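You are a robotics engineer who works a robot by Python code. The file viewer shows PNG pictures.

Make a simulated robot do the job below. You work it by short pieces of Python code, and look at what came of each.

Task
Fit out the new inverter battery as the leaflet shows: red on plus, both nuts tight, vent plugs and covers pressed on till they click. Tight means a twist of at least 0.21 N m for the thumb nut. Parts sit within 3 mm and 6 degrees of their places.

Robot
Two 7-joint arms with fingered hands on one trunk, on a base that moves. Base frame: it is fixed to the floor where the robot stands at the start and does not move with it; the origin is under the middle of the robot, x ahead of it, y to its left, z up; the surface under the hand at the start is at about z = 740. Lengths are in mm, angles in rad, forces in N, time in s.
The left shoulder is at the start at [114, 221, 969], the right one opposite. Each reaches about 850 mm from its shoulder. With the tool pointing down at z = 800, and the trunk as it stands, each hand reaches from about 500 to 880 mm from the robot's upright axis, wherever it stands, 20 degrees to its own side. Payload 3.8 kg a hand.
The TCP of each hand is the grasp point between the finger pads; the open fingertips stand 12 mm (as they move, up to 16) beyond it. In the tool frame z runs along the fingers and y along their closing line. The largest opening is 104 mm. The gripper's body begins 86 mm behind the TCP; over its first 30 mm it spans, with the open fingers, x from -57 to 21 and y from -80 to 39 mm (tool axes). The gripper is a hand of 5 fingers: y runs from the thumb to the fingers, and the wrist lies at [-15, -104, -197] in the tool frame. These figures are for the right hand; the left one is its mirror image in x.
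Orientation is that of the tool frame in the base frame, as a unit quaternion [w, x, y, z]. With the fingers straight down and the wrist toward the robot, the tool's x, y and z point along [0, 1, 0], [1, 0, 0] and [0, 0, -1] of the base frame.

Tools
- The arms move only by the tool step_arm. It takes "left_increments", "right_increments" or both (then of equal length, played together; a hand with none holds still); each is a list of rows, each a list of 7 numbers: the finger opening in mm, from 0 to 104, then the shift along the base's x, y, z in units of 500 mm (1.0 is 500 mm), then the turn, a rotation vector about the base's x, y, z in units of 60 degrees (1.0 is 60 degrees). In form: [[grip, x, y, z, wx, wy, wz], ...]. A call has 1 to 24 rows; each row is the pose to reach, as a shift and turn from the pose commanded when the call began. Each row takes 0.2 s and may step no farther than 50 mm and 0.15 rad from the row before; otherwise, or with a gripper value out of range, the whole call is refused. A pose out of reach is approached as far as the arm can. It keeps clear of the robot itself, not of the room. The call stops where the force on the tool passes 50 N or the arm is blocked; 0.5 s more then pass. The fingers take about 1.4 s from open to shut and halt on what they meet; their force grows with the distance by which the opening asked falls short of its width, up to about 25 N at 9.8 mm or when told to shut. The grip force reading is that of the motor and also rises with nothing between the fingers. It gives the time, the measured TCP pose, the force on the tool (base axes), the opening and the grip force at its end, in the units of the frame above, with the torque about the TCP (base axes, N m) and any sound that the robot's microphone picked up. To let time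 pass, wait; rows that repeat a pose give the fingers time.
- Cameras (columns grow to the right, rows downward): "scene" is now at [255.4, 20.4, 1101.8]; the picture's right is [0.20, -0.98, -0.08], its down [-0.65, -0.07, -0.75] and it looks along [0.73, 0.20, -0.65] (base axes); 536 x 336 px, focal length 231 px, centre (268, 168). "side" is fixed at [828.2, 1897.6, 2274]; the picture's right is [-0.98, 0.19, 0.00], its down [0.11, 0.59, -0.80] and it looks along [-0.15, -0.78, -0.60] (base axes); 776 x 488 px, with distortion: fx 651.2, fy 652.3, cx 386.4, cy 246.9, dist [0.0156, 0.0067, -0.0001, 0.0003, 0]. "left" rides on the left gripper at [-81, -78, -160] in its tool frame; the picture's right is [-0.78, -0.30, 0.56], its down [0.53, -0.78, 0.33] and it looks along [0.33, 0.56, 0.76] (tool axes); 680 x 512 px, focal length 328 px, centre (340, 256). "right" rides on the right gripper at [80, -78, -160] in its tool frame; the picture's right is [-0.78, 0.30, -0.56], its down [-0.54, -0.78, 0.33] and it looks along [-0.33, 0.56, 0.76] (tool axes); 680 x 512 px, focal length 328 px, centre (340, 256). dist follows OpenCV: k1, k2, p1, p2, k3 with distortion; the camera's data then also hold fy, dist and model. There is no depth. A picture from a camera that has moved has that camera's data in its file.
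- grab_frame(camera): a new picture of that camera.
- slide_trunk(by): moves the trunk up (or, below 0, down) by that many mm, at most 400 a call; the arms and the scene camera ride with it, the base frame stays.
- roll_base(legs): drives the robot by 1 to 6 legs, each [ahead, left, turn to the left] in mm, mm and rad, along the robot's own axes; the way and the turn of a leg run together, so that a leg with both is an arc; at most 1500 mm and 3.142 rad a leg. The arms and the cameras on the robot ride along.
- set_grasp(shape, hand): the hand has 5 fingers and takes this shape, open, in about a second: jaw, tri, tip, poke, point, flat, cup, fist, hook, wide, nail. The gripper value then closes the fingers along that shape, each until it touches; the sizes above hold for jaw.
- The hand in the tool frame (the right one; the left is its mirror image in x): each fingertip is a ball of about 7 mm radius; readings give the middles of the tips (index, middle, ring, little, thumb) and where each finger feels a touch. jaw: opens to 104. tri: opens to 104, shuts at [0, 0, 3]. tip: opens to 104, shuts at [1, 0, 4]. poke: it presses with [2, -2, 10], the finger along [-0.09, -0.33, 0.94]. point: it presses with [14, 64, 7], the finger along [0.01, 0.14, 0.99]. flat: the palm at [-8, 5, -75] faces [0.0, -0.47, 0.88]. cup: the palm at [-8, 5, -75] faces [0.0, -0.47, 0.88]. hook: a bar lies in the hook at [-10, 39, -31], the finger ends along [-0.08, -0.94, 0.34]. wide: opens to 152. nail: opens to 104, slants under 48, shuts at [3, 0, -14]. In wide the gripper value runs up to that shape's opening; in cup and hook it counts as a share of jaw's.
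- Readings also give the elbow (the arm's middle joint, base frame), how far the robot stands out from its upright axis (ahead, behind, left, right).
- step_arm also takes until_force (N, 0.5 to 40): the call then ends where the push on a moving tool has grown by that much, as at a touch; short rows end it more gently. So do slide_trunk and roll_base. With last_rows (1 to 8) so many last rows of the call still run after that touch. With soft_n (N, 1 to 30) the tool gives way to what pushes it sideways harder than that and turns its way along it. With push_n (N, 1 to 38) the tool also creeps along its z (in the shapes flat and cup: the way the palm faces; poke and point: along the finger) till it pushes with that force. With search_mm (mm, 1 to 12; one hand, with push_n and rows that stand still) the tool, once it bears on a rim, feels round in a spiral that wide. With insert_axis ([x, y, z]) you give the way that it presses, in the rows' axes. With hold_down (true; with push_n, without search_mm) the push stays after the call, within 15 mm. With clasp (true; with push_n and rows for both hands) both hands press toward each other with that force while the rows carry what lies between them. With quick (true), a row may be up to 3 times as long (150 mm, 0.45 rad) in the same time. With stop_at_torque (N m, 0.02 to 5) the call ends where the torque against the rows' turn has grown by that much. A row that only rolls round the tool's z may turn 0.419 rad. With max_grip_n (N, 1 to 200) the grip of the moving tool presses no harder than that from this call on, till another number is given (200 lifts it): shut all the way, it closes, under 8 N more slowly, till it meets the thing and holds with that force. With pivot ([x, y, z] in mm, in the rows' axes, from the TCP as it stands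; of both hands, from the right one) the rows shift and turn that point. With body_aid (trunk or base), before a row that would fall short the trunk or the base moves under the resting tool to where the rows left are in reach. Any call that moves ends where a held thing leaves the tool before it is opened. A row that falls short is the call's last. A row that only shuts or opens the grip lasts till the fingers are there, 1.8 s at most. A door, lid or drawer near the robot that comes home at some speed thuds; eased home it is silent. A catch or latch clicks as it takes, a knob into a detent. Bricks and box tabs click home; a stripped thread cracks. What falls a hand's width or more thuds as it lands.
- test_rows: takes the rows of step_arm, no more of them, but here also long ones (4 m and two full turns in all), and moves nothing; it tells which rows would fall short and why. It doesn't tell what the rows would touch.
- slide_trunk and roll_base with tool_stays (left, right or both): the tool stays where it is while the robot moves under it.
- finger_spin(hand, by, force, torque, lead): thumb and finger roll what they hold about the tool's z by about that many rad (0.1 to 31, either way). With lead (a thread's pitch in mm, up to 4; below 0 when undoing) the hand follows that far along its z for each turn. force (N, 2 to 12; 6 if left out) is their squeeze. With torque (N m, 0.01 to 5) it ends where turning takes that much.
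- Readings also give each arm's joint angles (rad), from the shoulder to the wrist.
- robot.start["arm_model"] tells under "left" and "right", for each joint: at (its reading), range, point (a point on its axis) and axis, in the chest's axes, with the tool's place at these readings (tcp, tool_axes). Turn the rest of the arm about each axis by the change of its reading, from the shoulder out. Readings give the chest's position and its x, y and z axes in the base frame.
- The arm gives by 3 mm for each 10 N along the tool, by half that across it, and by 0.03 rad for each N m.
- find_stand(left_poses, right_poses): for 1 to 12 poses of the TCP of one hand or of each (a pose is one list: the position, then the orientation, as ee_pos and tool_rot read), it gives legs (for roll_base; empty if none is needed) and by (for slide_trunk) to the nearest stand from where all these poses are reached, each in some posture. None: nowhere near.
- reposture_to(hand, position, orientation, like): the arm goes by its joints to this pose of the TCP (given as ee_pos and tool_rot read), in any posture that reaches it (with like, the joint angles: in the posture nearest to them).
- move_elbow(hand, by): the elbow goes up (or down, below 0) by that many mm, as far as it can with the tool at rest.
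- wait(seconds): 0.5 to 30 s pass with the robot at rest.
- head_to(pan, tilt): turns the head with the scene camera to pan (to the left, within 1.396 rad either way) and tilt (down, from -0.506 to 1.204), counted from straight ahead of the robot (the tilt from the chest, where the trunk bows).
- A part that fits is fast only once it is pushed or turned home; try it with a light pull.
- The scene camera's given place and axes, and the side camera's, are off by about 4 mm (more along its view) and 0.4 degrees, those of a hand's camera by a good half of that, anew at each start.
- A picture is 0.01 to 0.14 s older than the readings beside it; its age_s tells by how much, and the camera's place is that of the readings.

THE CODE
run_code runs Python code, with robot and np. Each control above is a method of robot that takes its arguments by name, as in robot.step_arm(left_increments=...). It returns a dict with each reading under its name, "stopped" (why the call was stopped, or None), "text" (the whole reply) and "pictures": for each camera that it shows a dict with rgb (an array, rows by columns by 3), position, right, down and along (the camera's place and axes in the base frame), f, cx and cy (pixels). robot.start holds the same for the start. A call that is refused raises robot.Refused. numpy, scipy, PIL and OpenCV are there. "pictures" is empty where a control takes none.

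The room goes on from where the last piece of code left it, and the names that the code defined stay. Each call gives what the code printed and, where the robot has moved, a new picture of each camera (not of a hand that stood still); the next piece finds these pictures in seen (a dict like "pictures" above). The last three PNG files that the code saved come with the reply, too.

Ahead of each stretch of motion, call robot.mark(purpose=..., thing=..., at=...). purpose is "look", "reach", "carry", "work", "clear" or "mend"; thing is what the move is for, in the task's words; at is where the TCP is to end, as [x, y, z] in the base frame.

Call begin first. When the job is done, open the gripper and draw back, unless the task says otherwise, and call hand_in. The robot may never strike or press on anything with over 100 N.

Request:
begin()

```text
The code runs in /workdir/runs/start0.
time_s: 0.0
left_ee_pos: [370.4, 359.9, 1133.9]
left_tool_rot: [0.001, 0.707, 0.707, -0.001]
left_contact_force: [0.6, -0.3, -0.3]
left_wrist_torque: [0.03, 0.02, -0.01]
left_opening: 103.6
left_grip_force: 0.1
left_shape: jaw
left_fingertips: [[-6.3, 58.6, 2.9], [11.7, 59.1, 3.6], [27.3, 60.2, 0.0], [43.2, 57.0, -18.9], [-0.5, -59.5, 2.6]]
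left_joint angles: [0.705, 1.857, 0.744, 1.848, 1.962, -1.873, 0.487]
left_elbow: [102.1, 495.7, 1074.8]
right_ee_pos: [473.3, 35.2, 1107.0]
right_tool_rot: [0.0, 0.707, 0.707, 0.0]
right_contact_force: [0.2, 0.4, 0.3]
right_wrist_torque: [0.0, 0.01, 0.0]
right_opening: 103.6
right_grip_force: 0.1
right_shape: jaw
right_fingertips: [[6.6, 57.7, 2.9], [-11.4, 58.9, 4.6], [-27.3, 58.5, 0.8], [-43.2, 57.1, -19.2], [0.0, -59.6, 1.9]]
right_joint angles: [2.48, 0.218, -1.105, 1.553, -1.702, 2.007, -1.862]
right_elbow: [357.4, -256.7, 1127.9]
trunk travel left (down, up): [-75.0, 381.0]
robot x, y, heading: [3.3, -3.2, -0.0]
stands out: [548.0, 316.0, 567.0, 330.0]
chest position: [77.8, -0.1, 983.9]
chest axes: [[0.9295, 0.0, -0.3689], [0.0, 1.0, -0.0001], [0.3689, 0.0001, 0.9295]]
head pan, tilt: [0.218, 0.346]
at 0 s; pictures: scene, right, left, side
```

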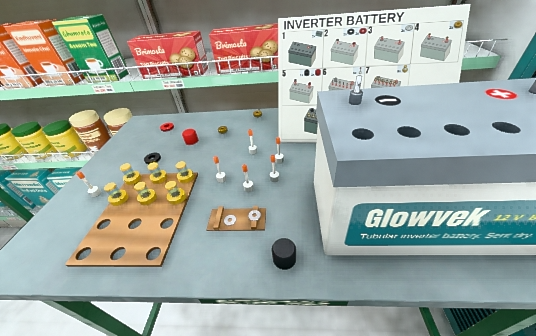

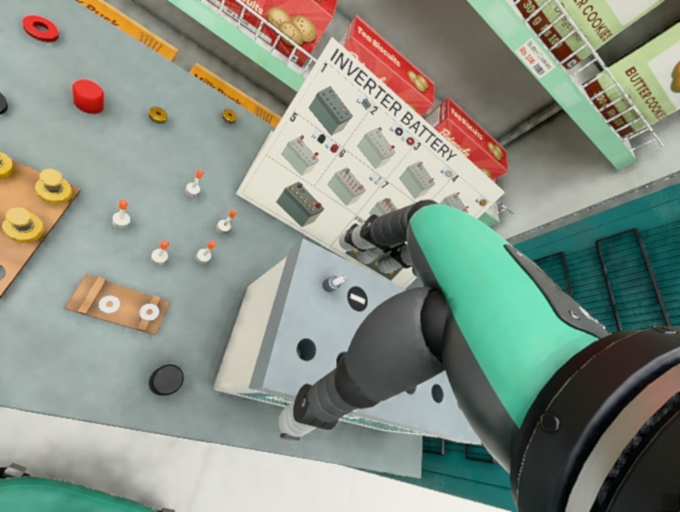

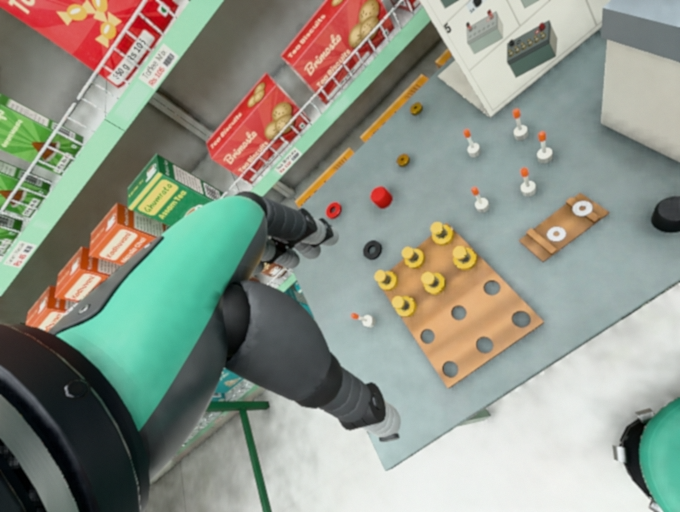

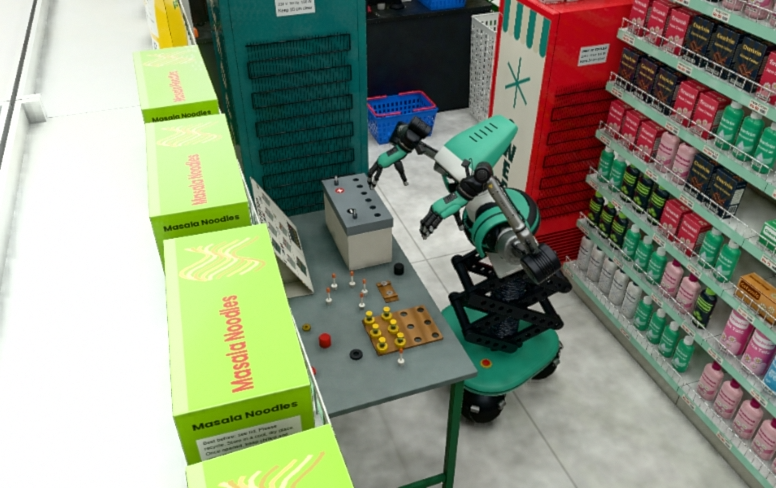

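```python
from PIL import Image
import cv2, json
print(robot.start.keys())
P=robot.start['pictures']
for k,v in P.items():
    print(k,{a:(b if a!='rgb' else b.shape) for a,b in v.items()})
def crop(pic,box,s,name):
    im=Image.fromarray(pic['rgb'] if isinstance(pic,dict) else pic).crop(box)
    im=im.resize((int(im.width*s),int(im.height*s)),Image.LANCZOS); im.save(name)
crop(P['scene'],(270,0,480,150),6,'a.png')
crop(P['right'],(230,30,520,300),4.5,'b.png')
crop(P['left'],(320,0,680,400),3,'c.png')
print(robot.start['arm_model'])
```

```text
dict_keys(['stopped', 'text', 'time_s', 'left_ee_pos', 'left_tool_rot', 'left_contact_force', 'left_wrist_torque', 'left_opening', 'left_grip_force', 'left_shape', 'left_fingertips', 'left_joint angles', 'left_elbow', 'right_ee_pos', 'right_tool_rot', 'right_contact_force', 'right_wrist_torque', 'right_opening', 'right_grip_force', 'right_shape', 'right_fingertips', 'right_joint angles', 'right_elbow', 'trunk travel left (down, up)', 'robot x, y, heading', 'stands out', 'chest position', 'chest axes', 'head pan, tilt', 'pictures', 'arm_model'])
scene {'position': array([ 255.4,   20.4, 1101.8]), 'right': array([ 0.2005, -0.9765, -0.0795]), 'down': array([-0.6547, -0.0732, -0.7523]), 'along': array([ 0.7288,  0.2029, -0.654 ]), 'f': 230.6, 'cx': 268.0, 'cy': 168.0, 'age_s': 0.025, 'rgb': (336, 536, 3)}
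right {'position': array([ 394.4,  114.9, 1265.1]), 'right': array([ 0.2955, -0.7752,  0.5582]), 'down': array([-0.777 , -0.535 , -0.3316]), 'along': array([ 0.5558, -0.3358, -0.7605]), 'f': 327.6, 'cx': 340.0, 'cy': 256.0, 'age_s': 0.036, 'rgb': (512, 680, 3)}
left {'position': array([ 292.4,  279.6, 1294.9]), 'right': array([-0.2971, -0.7767, -0.5555]), 'down': array([-0.777 ,  0.5347, -0.3321]), 'along': array([ 0.5549,  0.333 , -0.7624]), 'f': 327.6, 'cx': 340.0, 'cy': 256.0, 'age_s': 0.027, 'rgb': (512, 680, 3)}
side {'position': array([ 828.2, 1897.6, 2274. ]), 'right': array([-0.9824,  0.1868,  0.    ]), 'down': array([ 0.1127,  0.5929, -0.7973]), 'along': array([-0.1489, -0.7833, -0.6035]), 'f': 651.2, 'cx': 386.4, 'cy': 246.9, 'fy': 652.3, 'dist': array([ 0.0156,  0.0067, -0.0001,  0.0003,  0.    ]), 'model': 'radial', 'age_s': 0.068, 'rgb': (488, 776, 3)}
{'left': {'at': [0.70476, 1.8572, 0.74299, 1.84795, 1.9621, -1.87239, 0.48607], 'range': [[-1.15192, 2.96706], [-0.40143, 2.56563], [-2.56563, 2.56563], [0.03491, 2.51327], [-2.86234, 2.86234], [-2.00713, 2.00713], [-3.00197, 3.00197]], 'point': [[39.6, 152.0, 0.2], [39.6, 221.0, 0.2], [23.6, 305.0, 19.0], [-9.7, 495.4, 91.8], [5.6, 474.3, 197.7], [46.9, 374.7, 392.9], [93.9, 374.7, 364.3]], 'axis': [[0.0, -1.0, -0.0001], [0.7615, 0.0, 0.6481], [0.1832, -0.9592, -0.2153], [0.973, 0.2082, -0.0996], [-0.1851, 0.4465, -0.8754], [-0.2438, -0.8838, -0.3992], [-0.854, 0.0006, 0.5202]], 'slides': [False, False, False, False, False, False, False], 'tcp': [216.7, 359.6, 248.1], 'tool_axes': [[0.0008, 1.0, 0.0003], [0.9294, -0.0009, 0.369], [0.369, 0.0, -0.9294]]}, 'right': {'at': [2.48011, 0.21852, -1.10479, 1.55369, -1.70117, 2.00678, -1.86192], 'range': [[-1.15192, 2.96706], [-0.40143, 2.56563], [-2.56563, 2.56563],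 [0.03491, 2.51327], [-2.86234, 2.86234], [-2.00713, 2.00713], [-3.00197, 3.00197]], 'point': [[39.6, -152.2, 0.1], [39.6, -221.2, 0.1], [92.1, -240.2, 67.6], [207.7, -258.8, 237.8], [201.9, -174.5, 306.8], [151.6, 19.1, 405.3], [198.6, 19.2, 376.7]], 'axis': [[0.0, -1.0, -0.0001], [0.7893, 0.0001, -0.6141], [0.5995, -0.2169, 0.7705], [-0.7649, -0.4387, 0.4716], [-0.2254, 0.8682, 0.442], [-0.4988, 0.2869, -0.8179], [0.8538, 0.0003, -0.5206]], 'slides': [False, False, False, False, False, False, False], 'tcp': [321.4, 34.2, 260.5], 'tool_axes': [[-0.0003, 1.0, 0.0001], [0.9296, 0.0002, 0.3686], [0.3686, 0.0002, -0.9296]]}}
at 0 s; pictures: a.png, b.png, c.png
```

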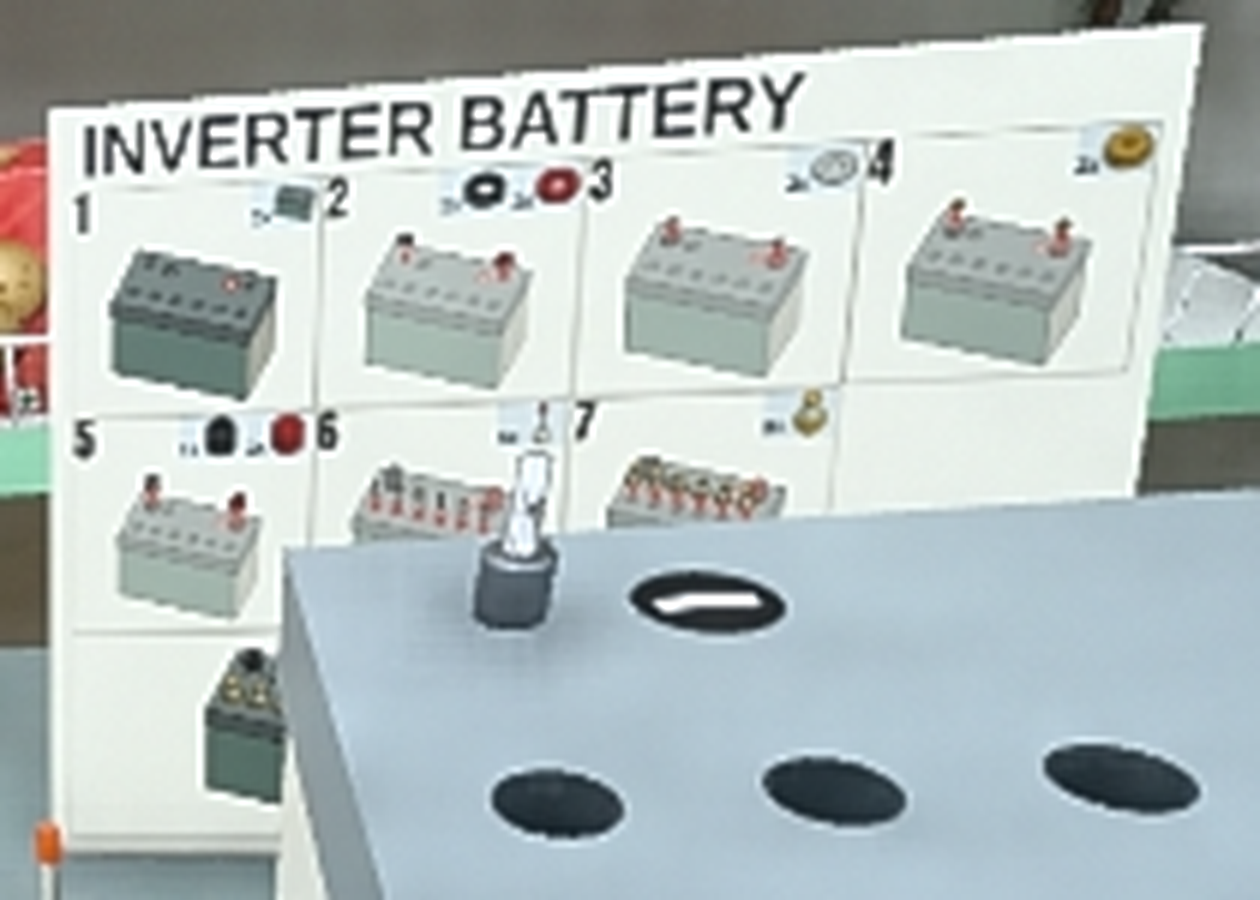

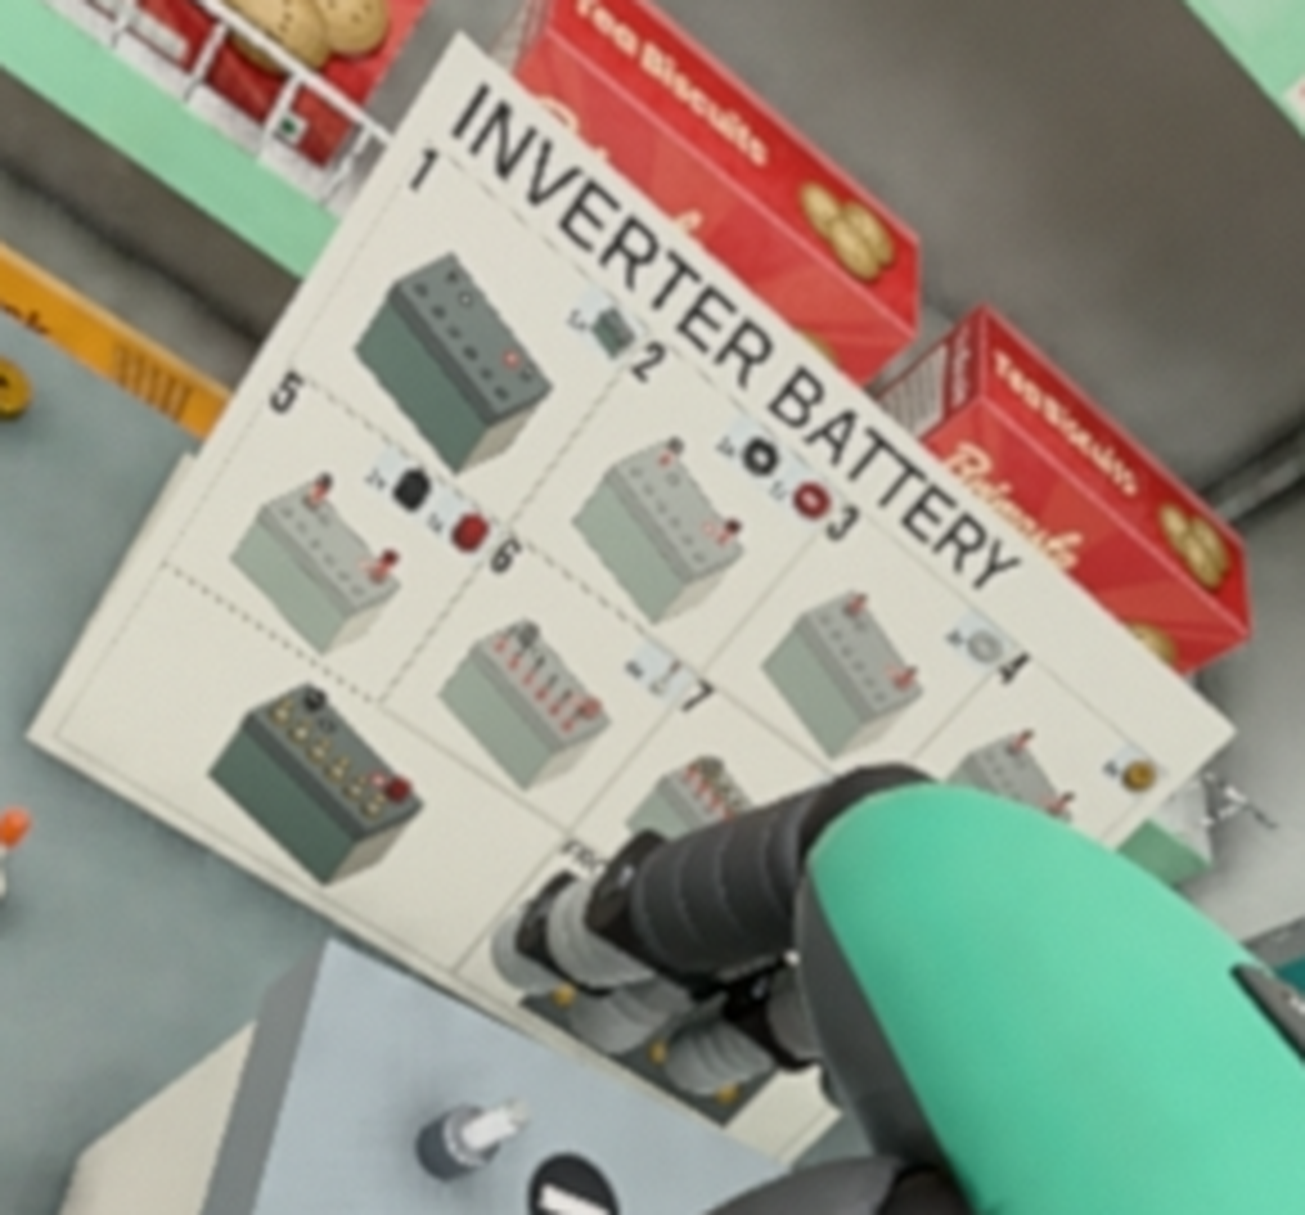

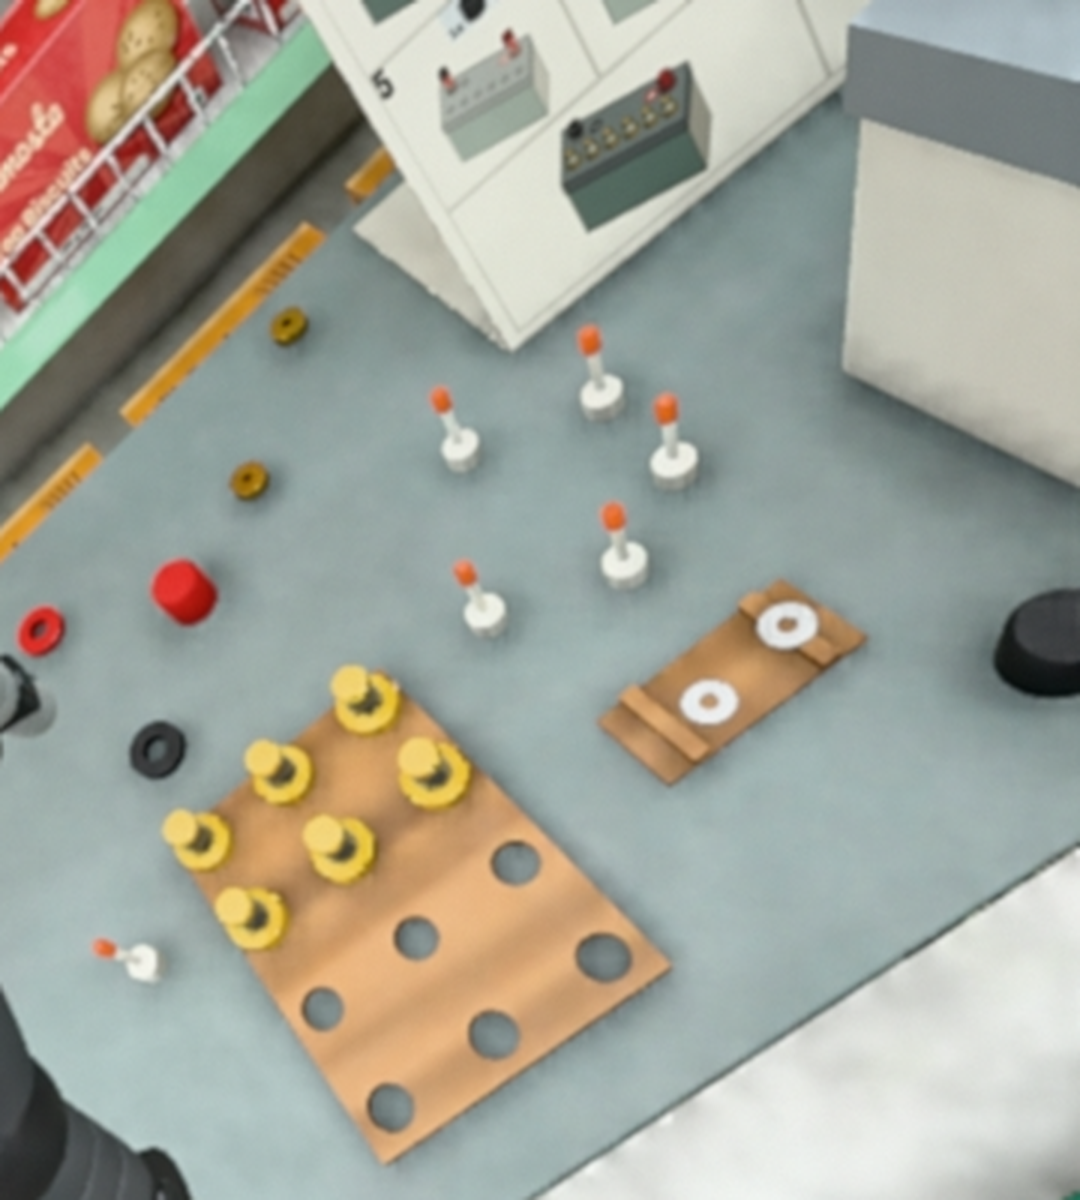

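```python
P0=P
crop(P['scene'],(60,90,320,290),5,'a.png')
crop(P['right'],(0,0,280,420),3.2,'b.png')
crop(P['side'],(270,160,470,390),5,'c.png')
```

```text
at 0 s; pictures: a.png, b.png, c.png
```

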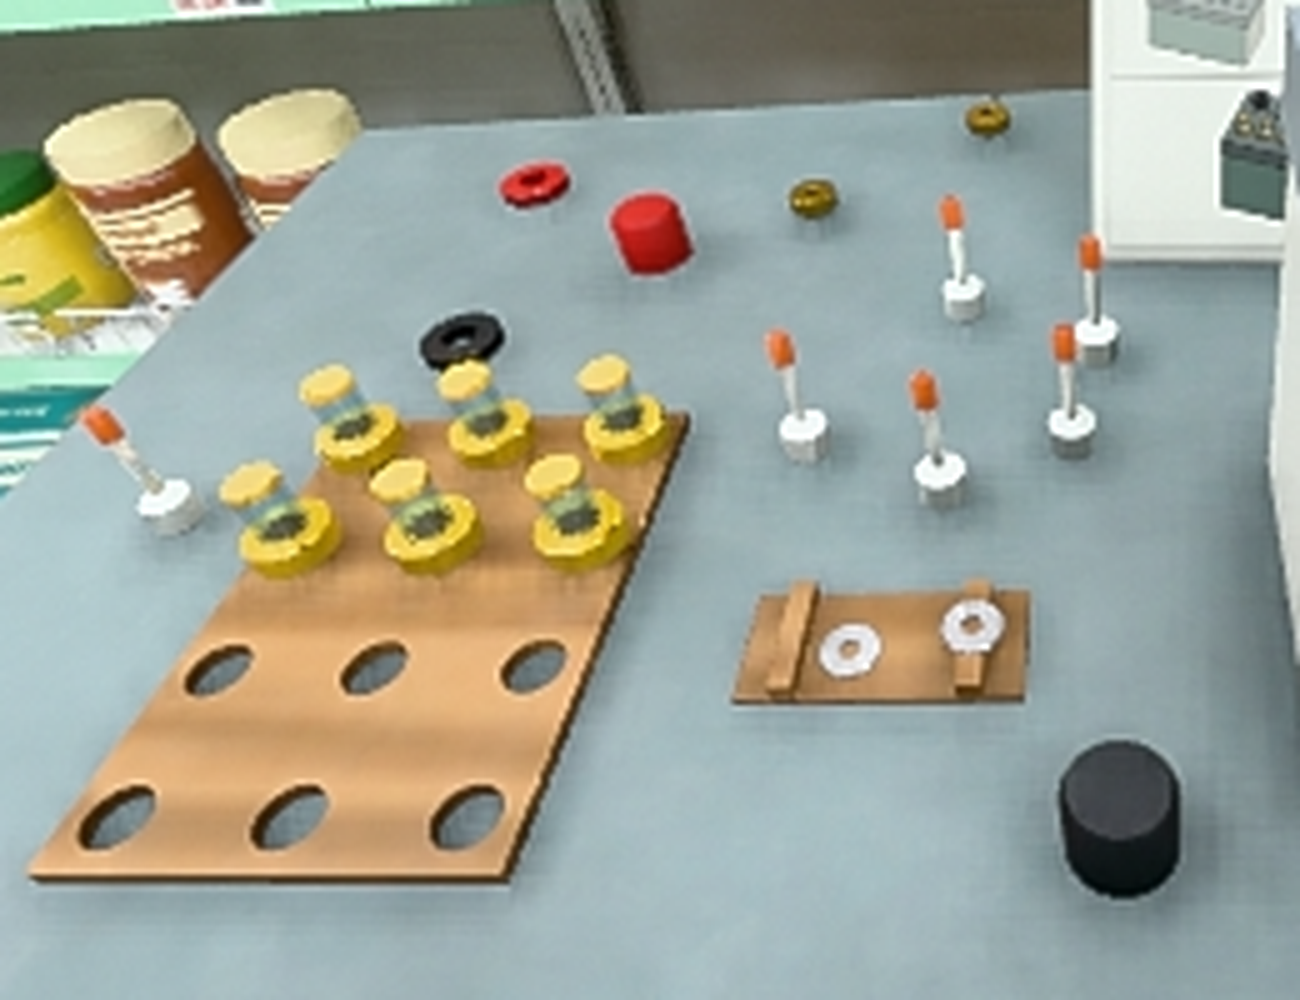

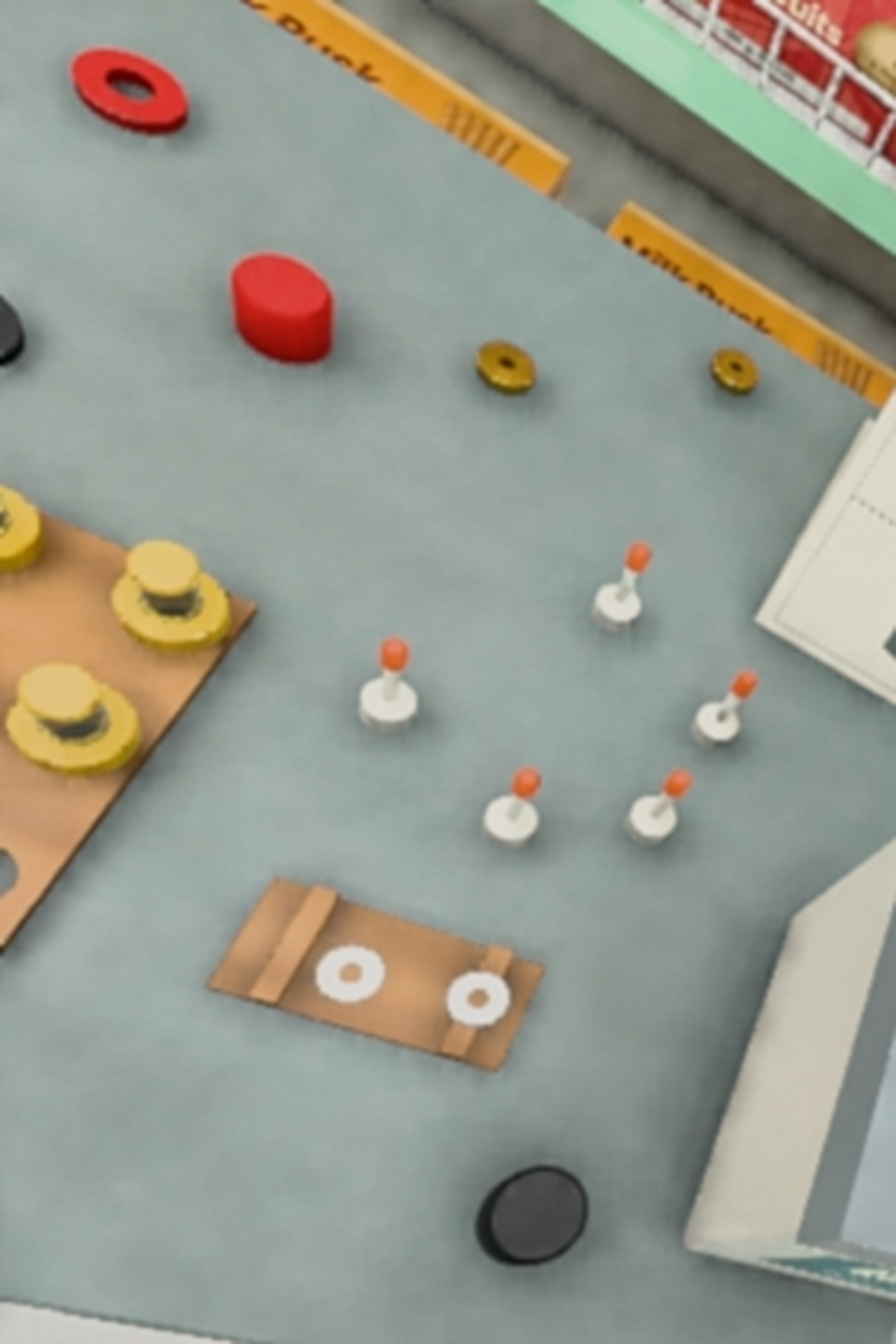

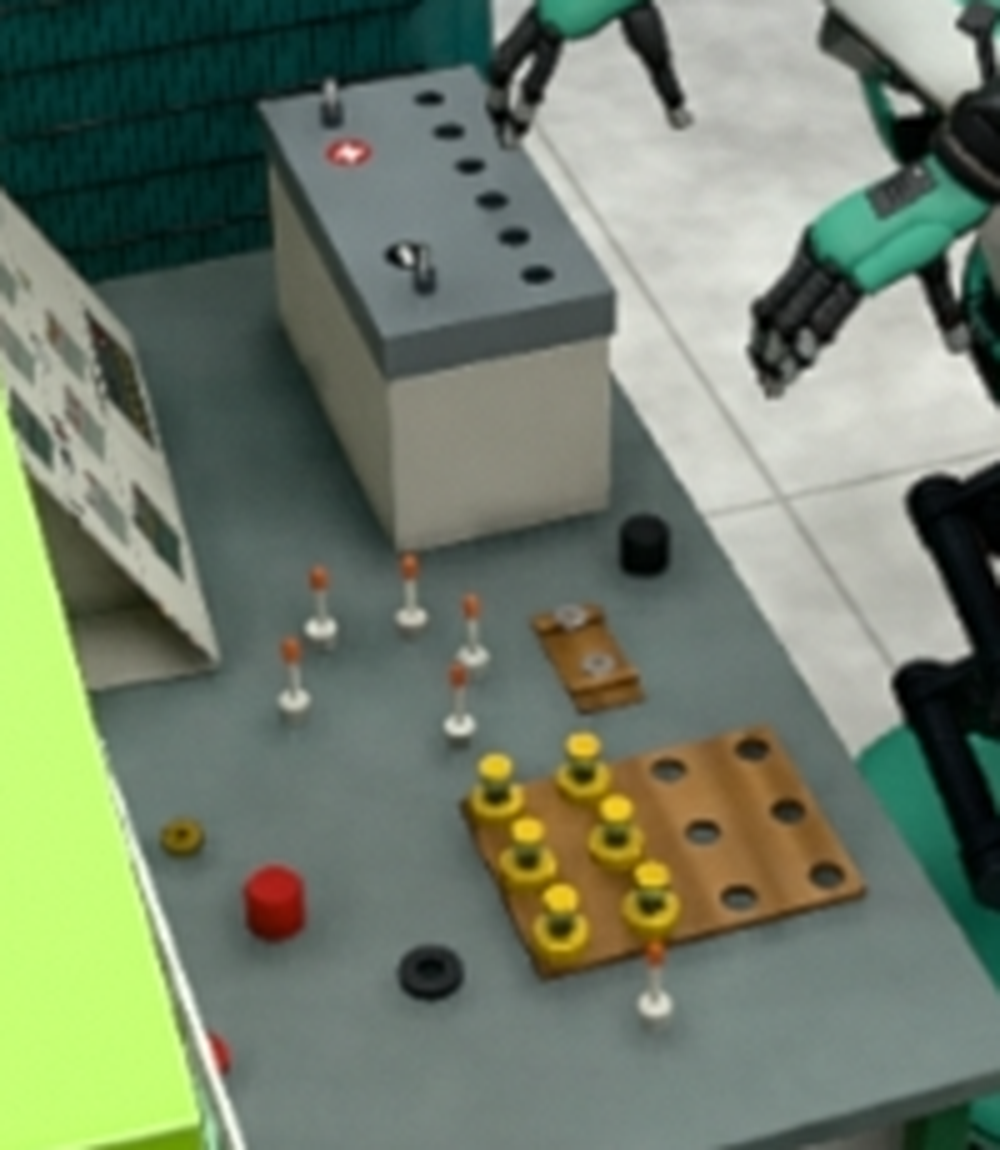

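```python
from scipy.spatial.transform import Rotation as Rot
from scipy.optimize import least_squares
np.set_printoptions(precision=2,suppress=True,linewidth=150)
def ray(c,u,v):
    x=(u-c['cx'])/c['f']; y=(v-c['cy'])/c.get('fy',c['f'])
    if 'dist' in c:
        p=cv2.undistortPoints(np.array([[[x,y]]],float),np.eye(3),np.array(c['dist']))[0,0]; x,y=p
    d=np.array(c['along'])+x*np.array(c['right'])+y*np.array(c['down'])
    return np.array(c['position'],float),d/np.linalg.norm(d)
def proj(c,p):
    d=np.atleast_2d(np.array(p,float))-c['position']
    z=d@c['along']; x=d@c['right']/z; y=d@c['down']/z
    if 'dist' in c:
        k1,k2,p1,p2,k3=c['dist']; r2=x*x+y*y; f=1+k1*r2+k2*r2**2
        x,y=x*f+2*p1*x*y+p2*(r2+2*x*x),y*f+p1*(r2+2*y*y)+2*p2*x*y
    o=np.stack([c['cx']+c['f']*x,c['cy']+c.get('fy',c['f'])*y],1)
    return o[0] if np.ndim(p)==1 else o
def onz(c,u,v,z):
    o,d=ray(c,u,v); return o+d*(z-o[2])/d[2]
def tri(obs):
    A=np.zeros((3,3));b=np.zeros(3);R=[]
    for c,u,v in obs:
        o,d=ray(c,u,v); M=np.eye(3)-np.outer(d,d); A+=M;b+=M@o;R.append((o,M))
    p=np.linalg.solve(A,b)
    return p,[round(float(np.linalg.norm(M@(p-o))),1) for o,M in R]
S=lambda x,y:(P0['scene'],60+x/5,90+y/5)
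Rr=lambda x,y:(P0['right'],x/3.2,y/3.2)
L=lambda x,y:(P0['left'],320+x/3,y/3)
D=lambda x,y:(P0['side'],270+x/5,160+y/5)
pts={
'redring':[S(535,181),Rr(129,86),L(41,629)],
'blackring':[S(461,336),L(157,747),D(431,967)],
'redcover':[S(646,213),Rr(281,286),L(178,581),D(274,885)],
'blackcover':[S(1119,790),Rr(538,1213),D(645,530)],
'nutA':[S(812,193),Rr(506,362),L(248,477),D(182,832)],
'nutB':[S(988,114),Rr(735,367),L(288,323)],
'w1':[S(850,649),Rr(350,973),L(709,702),D(597,663)],
'w2':[S(972,625),Rr(478,998),L(787,625),D(569,615)],
'f1':[S(780,349),Rr(394,654),L(464,574),D(458,676)],
'f2':[S(923,390),Rr(526,783),L(613,517),D(472,606)],
'f3':[S(1064,342),Rr(677,784),L(666,408),D(409,567)],
'f4':[S(1090,252),Rr(743,685),L(589,340),D(319,578)],
'f5':[S(951,213),Rr(638,557),L(441,400),D(291,650)],
'f6':[S(103,426),L(104,949),D(654,953)],
'p1':[S(604,373),Rr(162,565),L(351,683),D(495,767)],
'p2':[S(554,474),Rr(58,690),L(419,757),D(583,744)],
'p3':[S(465,378),L(264,757),D(527,830)],
'p4':[S(400,478),L(325,833),D(617,806)],
'p5':[S(328,383),L(180,826),D(561,896)],
'p6':[S(251,482),L(233,904),D(652,875)],
'trayc':[S(689,414),Rr(257,606)],
'wtray1':[S(732,700),Rr(207,987),L(672,784)],
'wtray2':[S(1026,700),Rr(499,1070),L(866,637)],
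'leafcorner':[S(1100,258),Rr(756,621),L(511,350),D(219,665)],
'batcorner_bot':[Rr(795,916),L(843,368),D(396,550)],
}
for k,o in pts.items():
    print(k,*tri(o), '| noside', tri([x for x in o if x[0] is not P0['side']])[0])
crop(P['scene'],(300,70,536,200),5.5,'a.png')
crop(P['right'],(200,230,500,460),4,'b.png')
crop(P['side'],(310,165,410,275),10,'c.png')
```

```text
redring [807.97 488.35 750.17] [0.6, 2.9, 2.3] | noside [807.97 488.35 750.17]
blackring [655.51 446.48 747.61] [2.3, 3.2, 5.5] | noside [657.07 444.66 749.34]
redcover [746.39 375.35 769.11] [2.3, 1.5, 3.3, 5.4] | noside [745.06 372.96 772.72]
blackcover [437.9   61.6  768.61] [3.8, 2.8, 6.5] | noside [440.1   60.24 771.77]
nutA [799.71 298.59 753.18] [1.9, 2.3, 3.5, 5.0] | noside [798.6  296.94 756.21]
nutB [896.68 214.18 757.47] [0.3, 2.5, 2.4] | noside [896.68 214.18 757.47]
w1 [494.77 173.43 744.23] [2.4, 1.8, 2.2, 5.9] | noside [495.51 172.28 747.07]
w2 [506.28 127.14 752.75] [2.4, 1.7, 2.3, 5.9] | noside [506.91 126.14 755.69]
f1 [602.6  230.63 799.76] [2.1, 2.7, 2.9, 5.8] | noside [603.5  229.46 801.47]
f2 [581.52 160.55 801.44] [2.3, 2.3, 2.6, 6.1] | noside [582.22 159.41 803.61]
f3 [617.85 109.79 801.69] [2.0, 1.6, 3.3, 5.6] | noside [617.78 108.84 804.44]
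f4 [682.08 110.21 802.26] [2.5, 1.9, 3.5, 5.7] | noside [681.53 109.23 805.25]
f5 [710.65 183.23 801.34] [2.3, 2.3, 3.3, 5.5] | noside [709.99 181.99 804.26]
f6 [523.1  511.93 799.1 ] [1.7, 2.1, 3.9] | noside [525.05 511.47 799.08]
p1 [590.96 312.27 787.8 ] [2.7, 2.5, 2.7, 5.9] | noside [590.92 310.28 791.02]
p2 [529.62 302.46 787.99] [2.3, 2.5, 2.4, 5.8] | noside [530.78 301.21 789.55]
p3 [580.47 377.01 788.58] [2.6, 2.8, 5.4] | noside [582.24 375.4  790.04]
p4 [518.78 367.03 789.1 ] [2.3, 3.0, 5.3] | noside [520.76 365.57 790.27]
p5 [570.26 441.08 789.07] [2.3, 3.4, 5.7] | noside [573.1  440.23 789.27]
p6 [509.72 432.36 787.88] [2.2, 3.9, 6.1] | noside [512.08 430.69 789.05]
trayc [611.1  290.78 751.16] [0.6, 0.6] | noside [611.1  290.78 751.16]
wtray1 [468.49 209.14 745.56] [0.7, 1.1, 0.5] | noside [468.49 209.14 745.56]
wtray2 [487.39 102.46 741.49] [0.2, 0.6, 0.6] | noside [487.39 102.46 741.49]
leafcorner [758.82 122.48 744.17] [4.1, 1.7, 3.4, 6.3] | noside [758.99 121.34 746.6 ]
batcorner_bot [615.04  22.98 745.21] [0.6, 3.1, 3.2] | noside [612.42  24.34 753.33]
at 0 s; pictures: a.png, b.png, c.png
```

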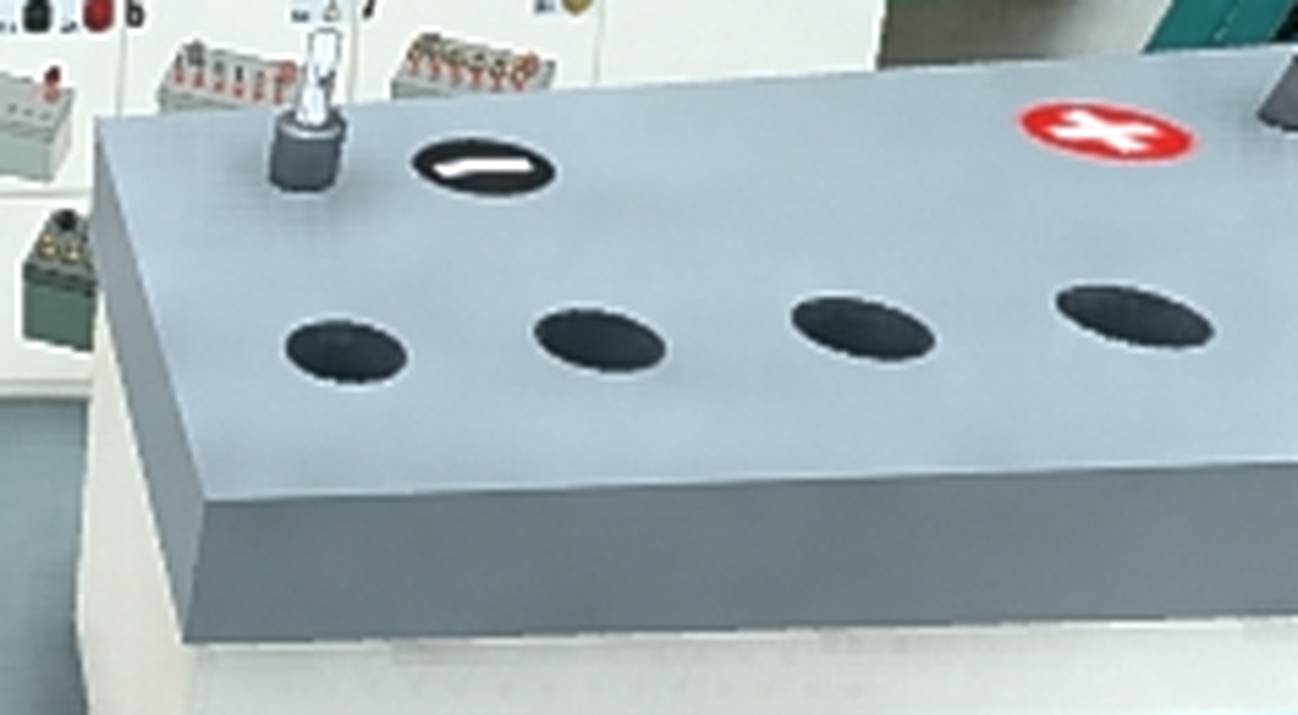

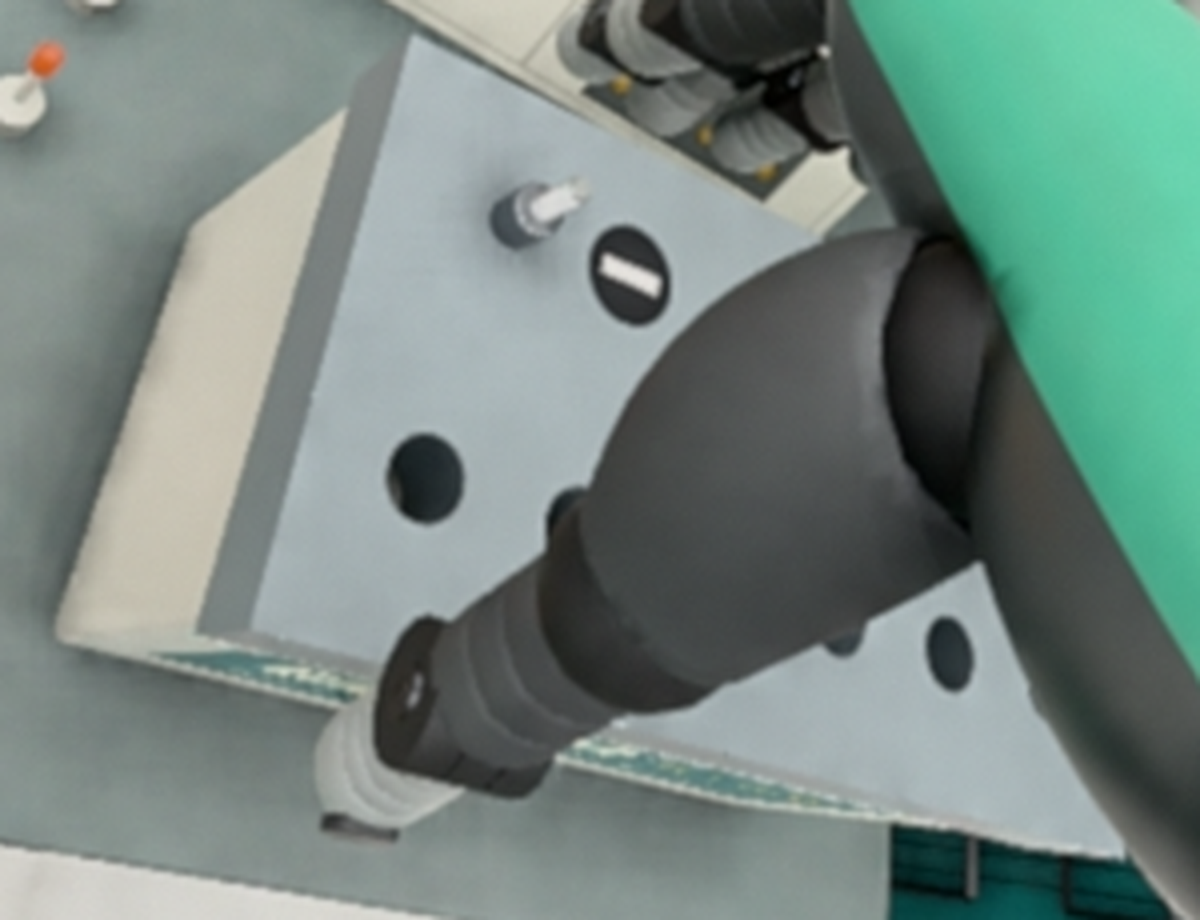

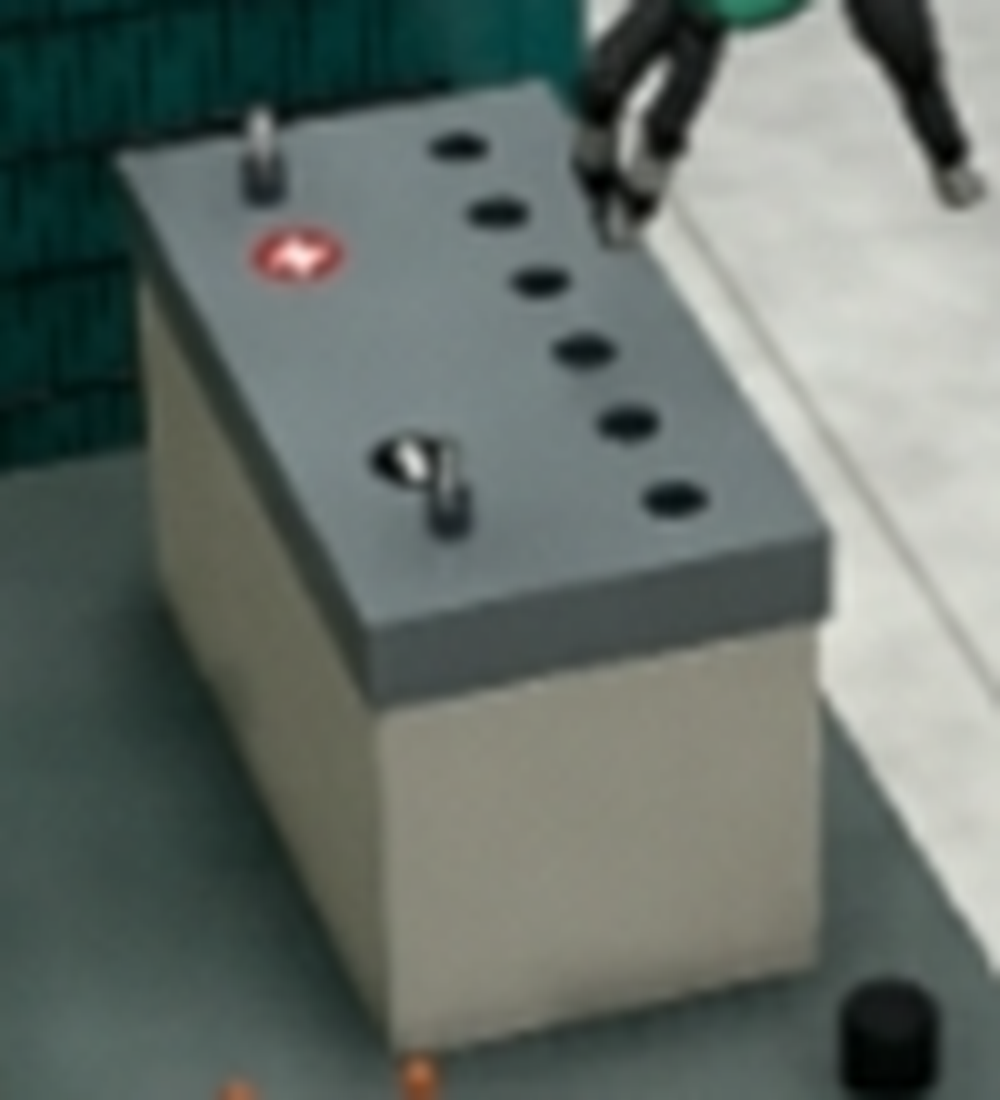

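```python
S2=lambda x,y:(P0['scene'],300+x/5.5,70+y/5.5)
R2=lambda x,y:(P0['right'],200+x/4,230+y/4)
D2=lambda x,y:(P0['side'],310+x/10,165+y/10)
pts.update({
'h1':[S2(346,351),R2(425,478),D2(674,499)],
'h2':[S2(600,340),D2(629,423)],
'h3':[S2(863,328),D2(585,351)],
'h4':[S2(1134,316),D2(540,281)],
'h6':[R2(949,653),D2(458,147)],
'minus':[S2(484,167),R2(630,275),D2(412,460)],
'plus':[S2(1107,132),D2(297,256)],
'cFL':[S2(204,500),R2(249,629),D2(832,531)],
'cBL':[S2(97,119),R2(412,35),D2(371,628)],
'cFR':[R2(1122,858),D2(541,78)],
'negtop':[S2(325,33),R2(577,190),D2(447,443)],
})
for k in list(pts)[-11:]:
    print(k,*tri(pts[k]))
# bundle
cams=['scene','right','left','side']
def adj(c,x):
    R=Rot.from_rotvec(x[3:6]).as_matrix(); M=np.array([c['right'],c['down'],c['along']]).T
    M2=M@R; d=dict(c); d['position']=c['position']+M@x[:3]; d['right'],d['down'],d['along']=M2.T; return d
names=list(pts); X0=np.array([tri(pts[k])[0] for k in names])
sg={'scene':(3,0.004),'side':(3,0.004),'right':(1.6,0.003),'left':(1.6,0.003)}
def res(x):
    C={k:adj(P0[k],x[6*i:6*i+6]) for i,k in enumerate(cams)}
    X=x[24:].reshape(-1,3); r=[]
    for j,k in enumerate(names):
        for c,u,v in pts[k]:
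            cn=[n for n in cams if P0[n] is c][0]
            r+=list((proj(C[cn],X[j])-[u,v])/0.35)
    for i,k in enumerate(cams):
        r+=list(x[6*i:6*i+3]/sg[k][0])+list(x[6*i+3:6*i+6]/sg[k][1])
    return np.array(r)
sol=least_squares(res,np.r_[np.zeros(24),X0.ravel()],loss='soft_l1',x_scale='jac')
print(sol.cost, len(sol.fun))
CAL={k:sol.x[6*i:6*i+6] for i,k in enumerate(cams)}
for k in cams: print(k,CAL[k][:3],np.degrees(CAL[k][3:]))
W=dict(zip(names,sol.x[24:].reshape(-1,3)))
for k in names: print(k,W[k])
C0={k:adj(P0[k],CAL[k]) for k in cams}
zb=np.mean([W[k][2] for k in ['h1','h2','h3','minus','cFL']]); print(zb)
print('h5',onz(C0['side'],*D2(498,213)[1:],zb),'pospost',onz(C0['side'],*D2(263,195)[1:],zb),'negpost',onz(C0['side'],*D2(450,526)[1:],zb))
```

```text
h1 [498.66 -27.88 945.09] [3.2, 2.1, 4.7]
h2 [504.52 -77.96 945.88] [3.5, 3.5]
h3 [ 512.21 -127.89  946.45] [3.4, 3.4]
h4 [ 520.73 -178.21  946.62] [3.1, 3.1]
h6 [ 536.44 -230.58  959.88] [12.9, 12.9]
minus [587.05 -69.32 945.73] [3.2, 1.2, 3.9]
plus [ 608.83 -213.59  946.43] [3.2, 3.2]
cFL [446.78   1.29 943.85] [2.9, 2.4, 5.0]
cBL [616.88  28.55 944.29] [3.6, 1.7, 5.2]
cFR [ 497.91 -314.71  950.8 ] [0.8, 0.8]
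negtop [579.48 -24.1  982.13] [3.5, 0.5, 3.8]
48.04163175451224 250
scene [0.91 2.37 1.08] [ 0.02 -0.11  0.12]
right [ 0.68 -1.33 -5.65] [ 0.    0.17 -0.04]
left [1.22 0.59 0.88] [-0.12 -0.02  0.02]
side [-1.04 -0.4   0.16] [ 0.06 -0.13 -0.  ]
redring [809.75 491.01 747.7 ]
blackring [656.61 445.5  746.89]
redcover [748.01 376.43 769.12]
blackcover [439.49  60.3  768.95]
nutA [801.98 298.89 752.26]
nutB [901.64 215.58 752.88]
w1 [495.43 173.03 743.99]
w2 [507.12 126.54 752.09]
f1 [604.37 230.55 798.5 ]
f2 [583.36 160.1  799.91]
f3 [619.88 109.03 799.94]
f4 [684.72 109.5  800.32]
f5 [713.17 182.95 799.77]
f6 [523.7  510.78 798.64]
p1 [591.83 312.32 787.79]
p2 [530.51 302.61 787.78]
p3 [581.56 375.89 787.82]
p4 [519.84 365.8  788.55]
p5 [571.54 440.   788.43]
p6 [510.92 430.97 787.58]
trayc [615.16 294.94 744.47]
wtray1 [468.11 210.   742.98]
wtray2 [487.27 102.72 738.31]
leafcorner [761.76 122.21 742.04]
batcorner_bot [616.93  21.78 743.73]
h1 [502.01 -31.06 942.46]
h2 [509.21 -82.14 943.02]
h3 [ 517.25 -133.19  943.15]
h4 [ 526.05 -184.62  942.76]
h6 [ 545.55 -263.43  919.35]
minus [591.99 -73.35 942.88]
plus [ 614.67 -219.98  943.06]
cFL [448.68  -1.01 942.23]
cBL [622.17  26.41 942.41]
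cFR [ 501.67 -335.7   942.03]
negtop [583.72 -27.05 980.3 ]
942.7494966508754
h5 [ 534.35 -236.58  942.75] pospost [ 622.02 -266.7   942.75] negpost [583.96 -29.   942.75]
at 0 s; pictures: none, as the robot has not moved
```

```python
pts['h5']=[R2(949,653),D2(498,213)]; del pts['h6']
names=list(pts); X0=np.array([tri(pts[k])[0] for k in names])
sol=least_squares(res,np.r_[np.zeros(24),X0.ravel()],loss='soft_l1',x_scale='jac')
CAL={k:sol.x[6*i:6*i+6] for i,k in enumerate(cams)}
print(sol.cost)
for k in cams: print(k,CAL[k][:3],np.degrees(CAL[k][3:]))
W=dict(zip(names,sol.x[24:].reshape(-1,3)))
C0={k:adj(P0[k],CAL[k]) for k in cams}
for k in names: print(k,W[k],end='; ')
print()
print('table front',onz(C0['scene'],0,300,740),onz(C0['scene'],535,311,740),onz(C0['left'],387,469,740),onz(C0['right'],422,478,740))
print('leaflet top',tri([(C0['scene'],270+48/6,108/6),(C0['right'],230+462/4.5,30+32/4.5)]),tri([(C0['scene'],270+1204/6,25/6),(C0['right'],230+1236/4.5,30+730/4.5)]))
R0=np.array([[0,1,0],[1,0,0],[0,0,-1.]])
def Ry(deg): return Rot.from_euler('z',deg,degrees=True).as_matrix()@R0
def quat(R): q=Rot.from_matrix(R).as_quat(); return [q[3],q[0],q[1],q[2]]
def q2R(q): return Rot.from_quat([q[1],q[2],q[3],q[0]]).as_matrix()
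def pose(p,yaw): return [float(a) for a in list(p)+quat(Ry(yaw))]
tests={
'all':[pose([810,491,755],10),pose([902,216,755],0),pose([622,-267,1020],-50),pose([542,-288,1020],-50),pose([495,173,755],-40),pose([440,60,760],-50),pose([530,303,775],-20),pose([502,-31,945],-50)],
'far':[pose([810,491,755],10),pose([902,216,755],0),pose([622,-267,1020],-50),pose([584,-28,950],-40),pose([657,445,755],0)],
'near':[pose([622,-267,1020],-50),pose([542,-288,1020],-50),pose([495,173,755],-40),pose([440,60,760],-50),pose([530,303,775],-20),pose([502,-31,945],-50)],
}
for k,v in tests.items():
    r=robot.find_stand(left_poses=v); print(k,r['text'] if 'text' in r else r)
```

```text
24.55354905852359
scene [0.65 2.12 1.08] [ 0.01 -0.1   0.12]
right [ 0.77 -1.19 -5.37] [ 0.01  0.13 -0.01]
left [1.24 0.52 0.9 ] [-0.12 -0.02  0.03]
side [-0.87 -0.15  0.15] [ 0.07 -0.14 -0.  ]
redring [809.72 491.07 747.86]; blackring [656.51 445.48 747.11]; redcover [747.89 376.44 769.33]; blackcover [439.46  60.51 769.28]; nutA [801.81 298.93 752.48]; nutB [901.33 215.64 753.13]; w1 [495.36 173.15 744.33]; w2 [507.03 126.68 752.44]; f1 [604.25 230.6  798.76]; f2 [583.22 160.2  800.2 ]; f3 [619.7  109.17 800.24]; f4 [684.52 109.63 800.6 ]; f5 [712.98 183.02 800.  ]; f6 [523.66 510.74 798.85]; p1 [591.75 312.33 788.04]; p2 [530.46 302.62 788.04]; p3 [581.47 375.89 788.06]; p4 [519.77 365.8  788.82]; p5 [571.47 439.98 788.66]; p6 [510.87 430.95 787.81]; trayc [615.08 295.   744.71]; wtray1 [468.08 210.1  743.28]; wtray2 [487.19 102.89 738.64]; leafcorner [761.51 122.35 742.32]; batcorner_bot [616.64  22.09 744.24]; h1 [501.85 -30.77 942.79]; h2 [509.11 -81.85 943.32]; h3 [ 517.16 -132.89  943.45]; h4 [ 525.98 -184.3   943.04]; minus [591.66 -73.01 943.2 ]; plus [ 614.59 -219.68  943.32]; cFL [448.62  -0.78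 942.54]; cBL [621.79  26.6  942.74]; cFR [ 501.5  -334.83  942.16]; negtop [583.41 -26.8  980.59]; h5 [ 534.45 -235.98  943.83]; 
table front [298.8  491.86 740.  ] [ 418.88 -267.02  740.  ] [294.63 577.79 740.  ] [ 457.8  -444.84  740.  ]
leaflet top (array([ 905.02,  135.51, 1005.9 ]), [0.9, 0.9]) (array([ 944.26, -284.02, 1003.4 ]), [0.6, 0.6])
all legs: [[75.0, 300.0, 0.0], [0.0, 0.0, -1.571]]
by: 200.0
far legs: [[150.0, 75.0, 0.0], [0.0, 0.0, -0.262]]
by: 0.0
near legs: [[75.0, -150.0, 0.0]]
by: 100.0
at 0 s; pictures: scene, side
```

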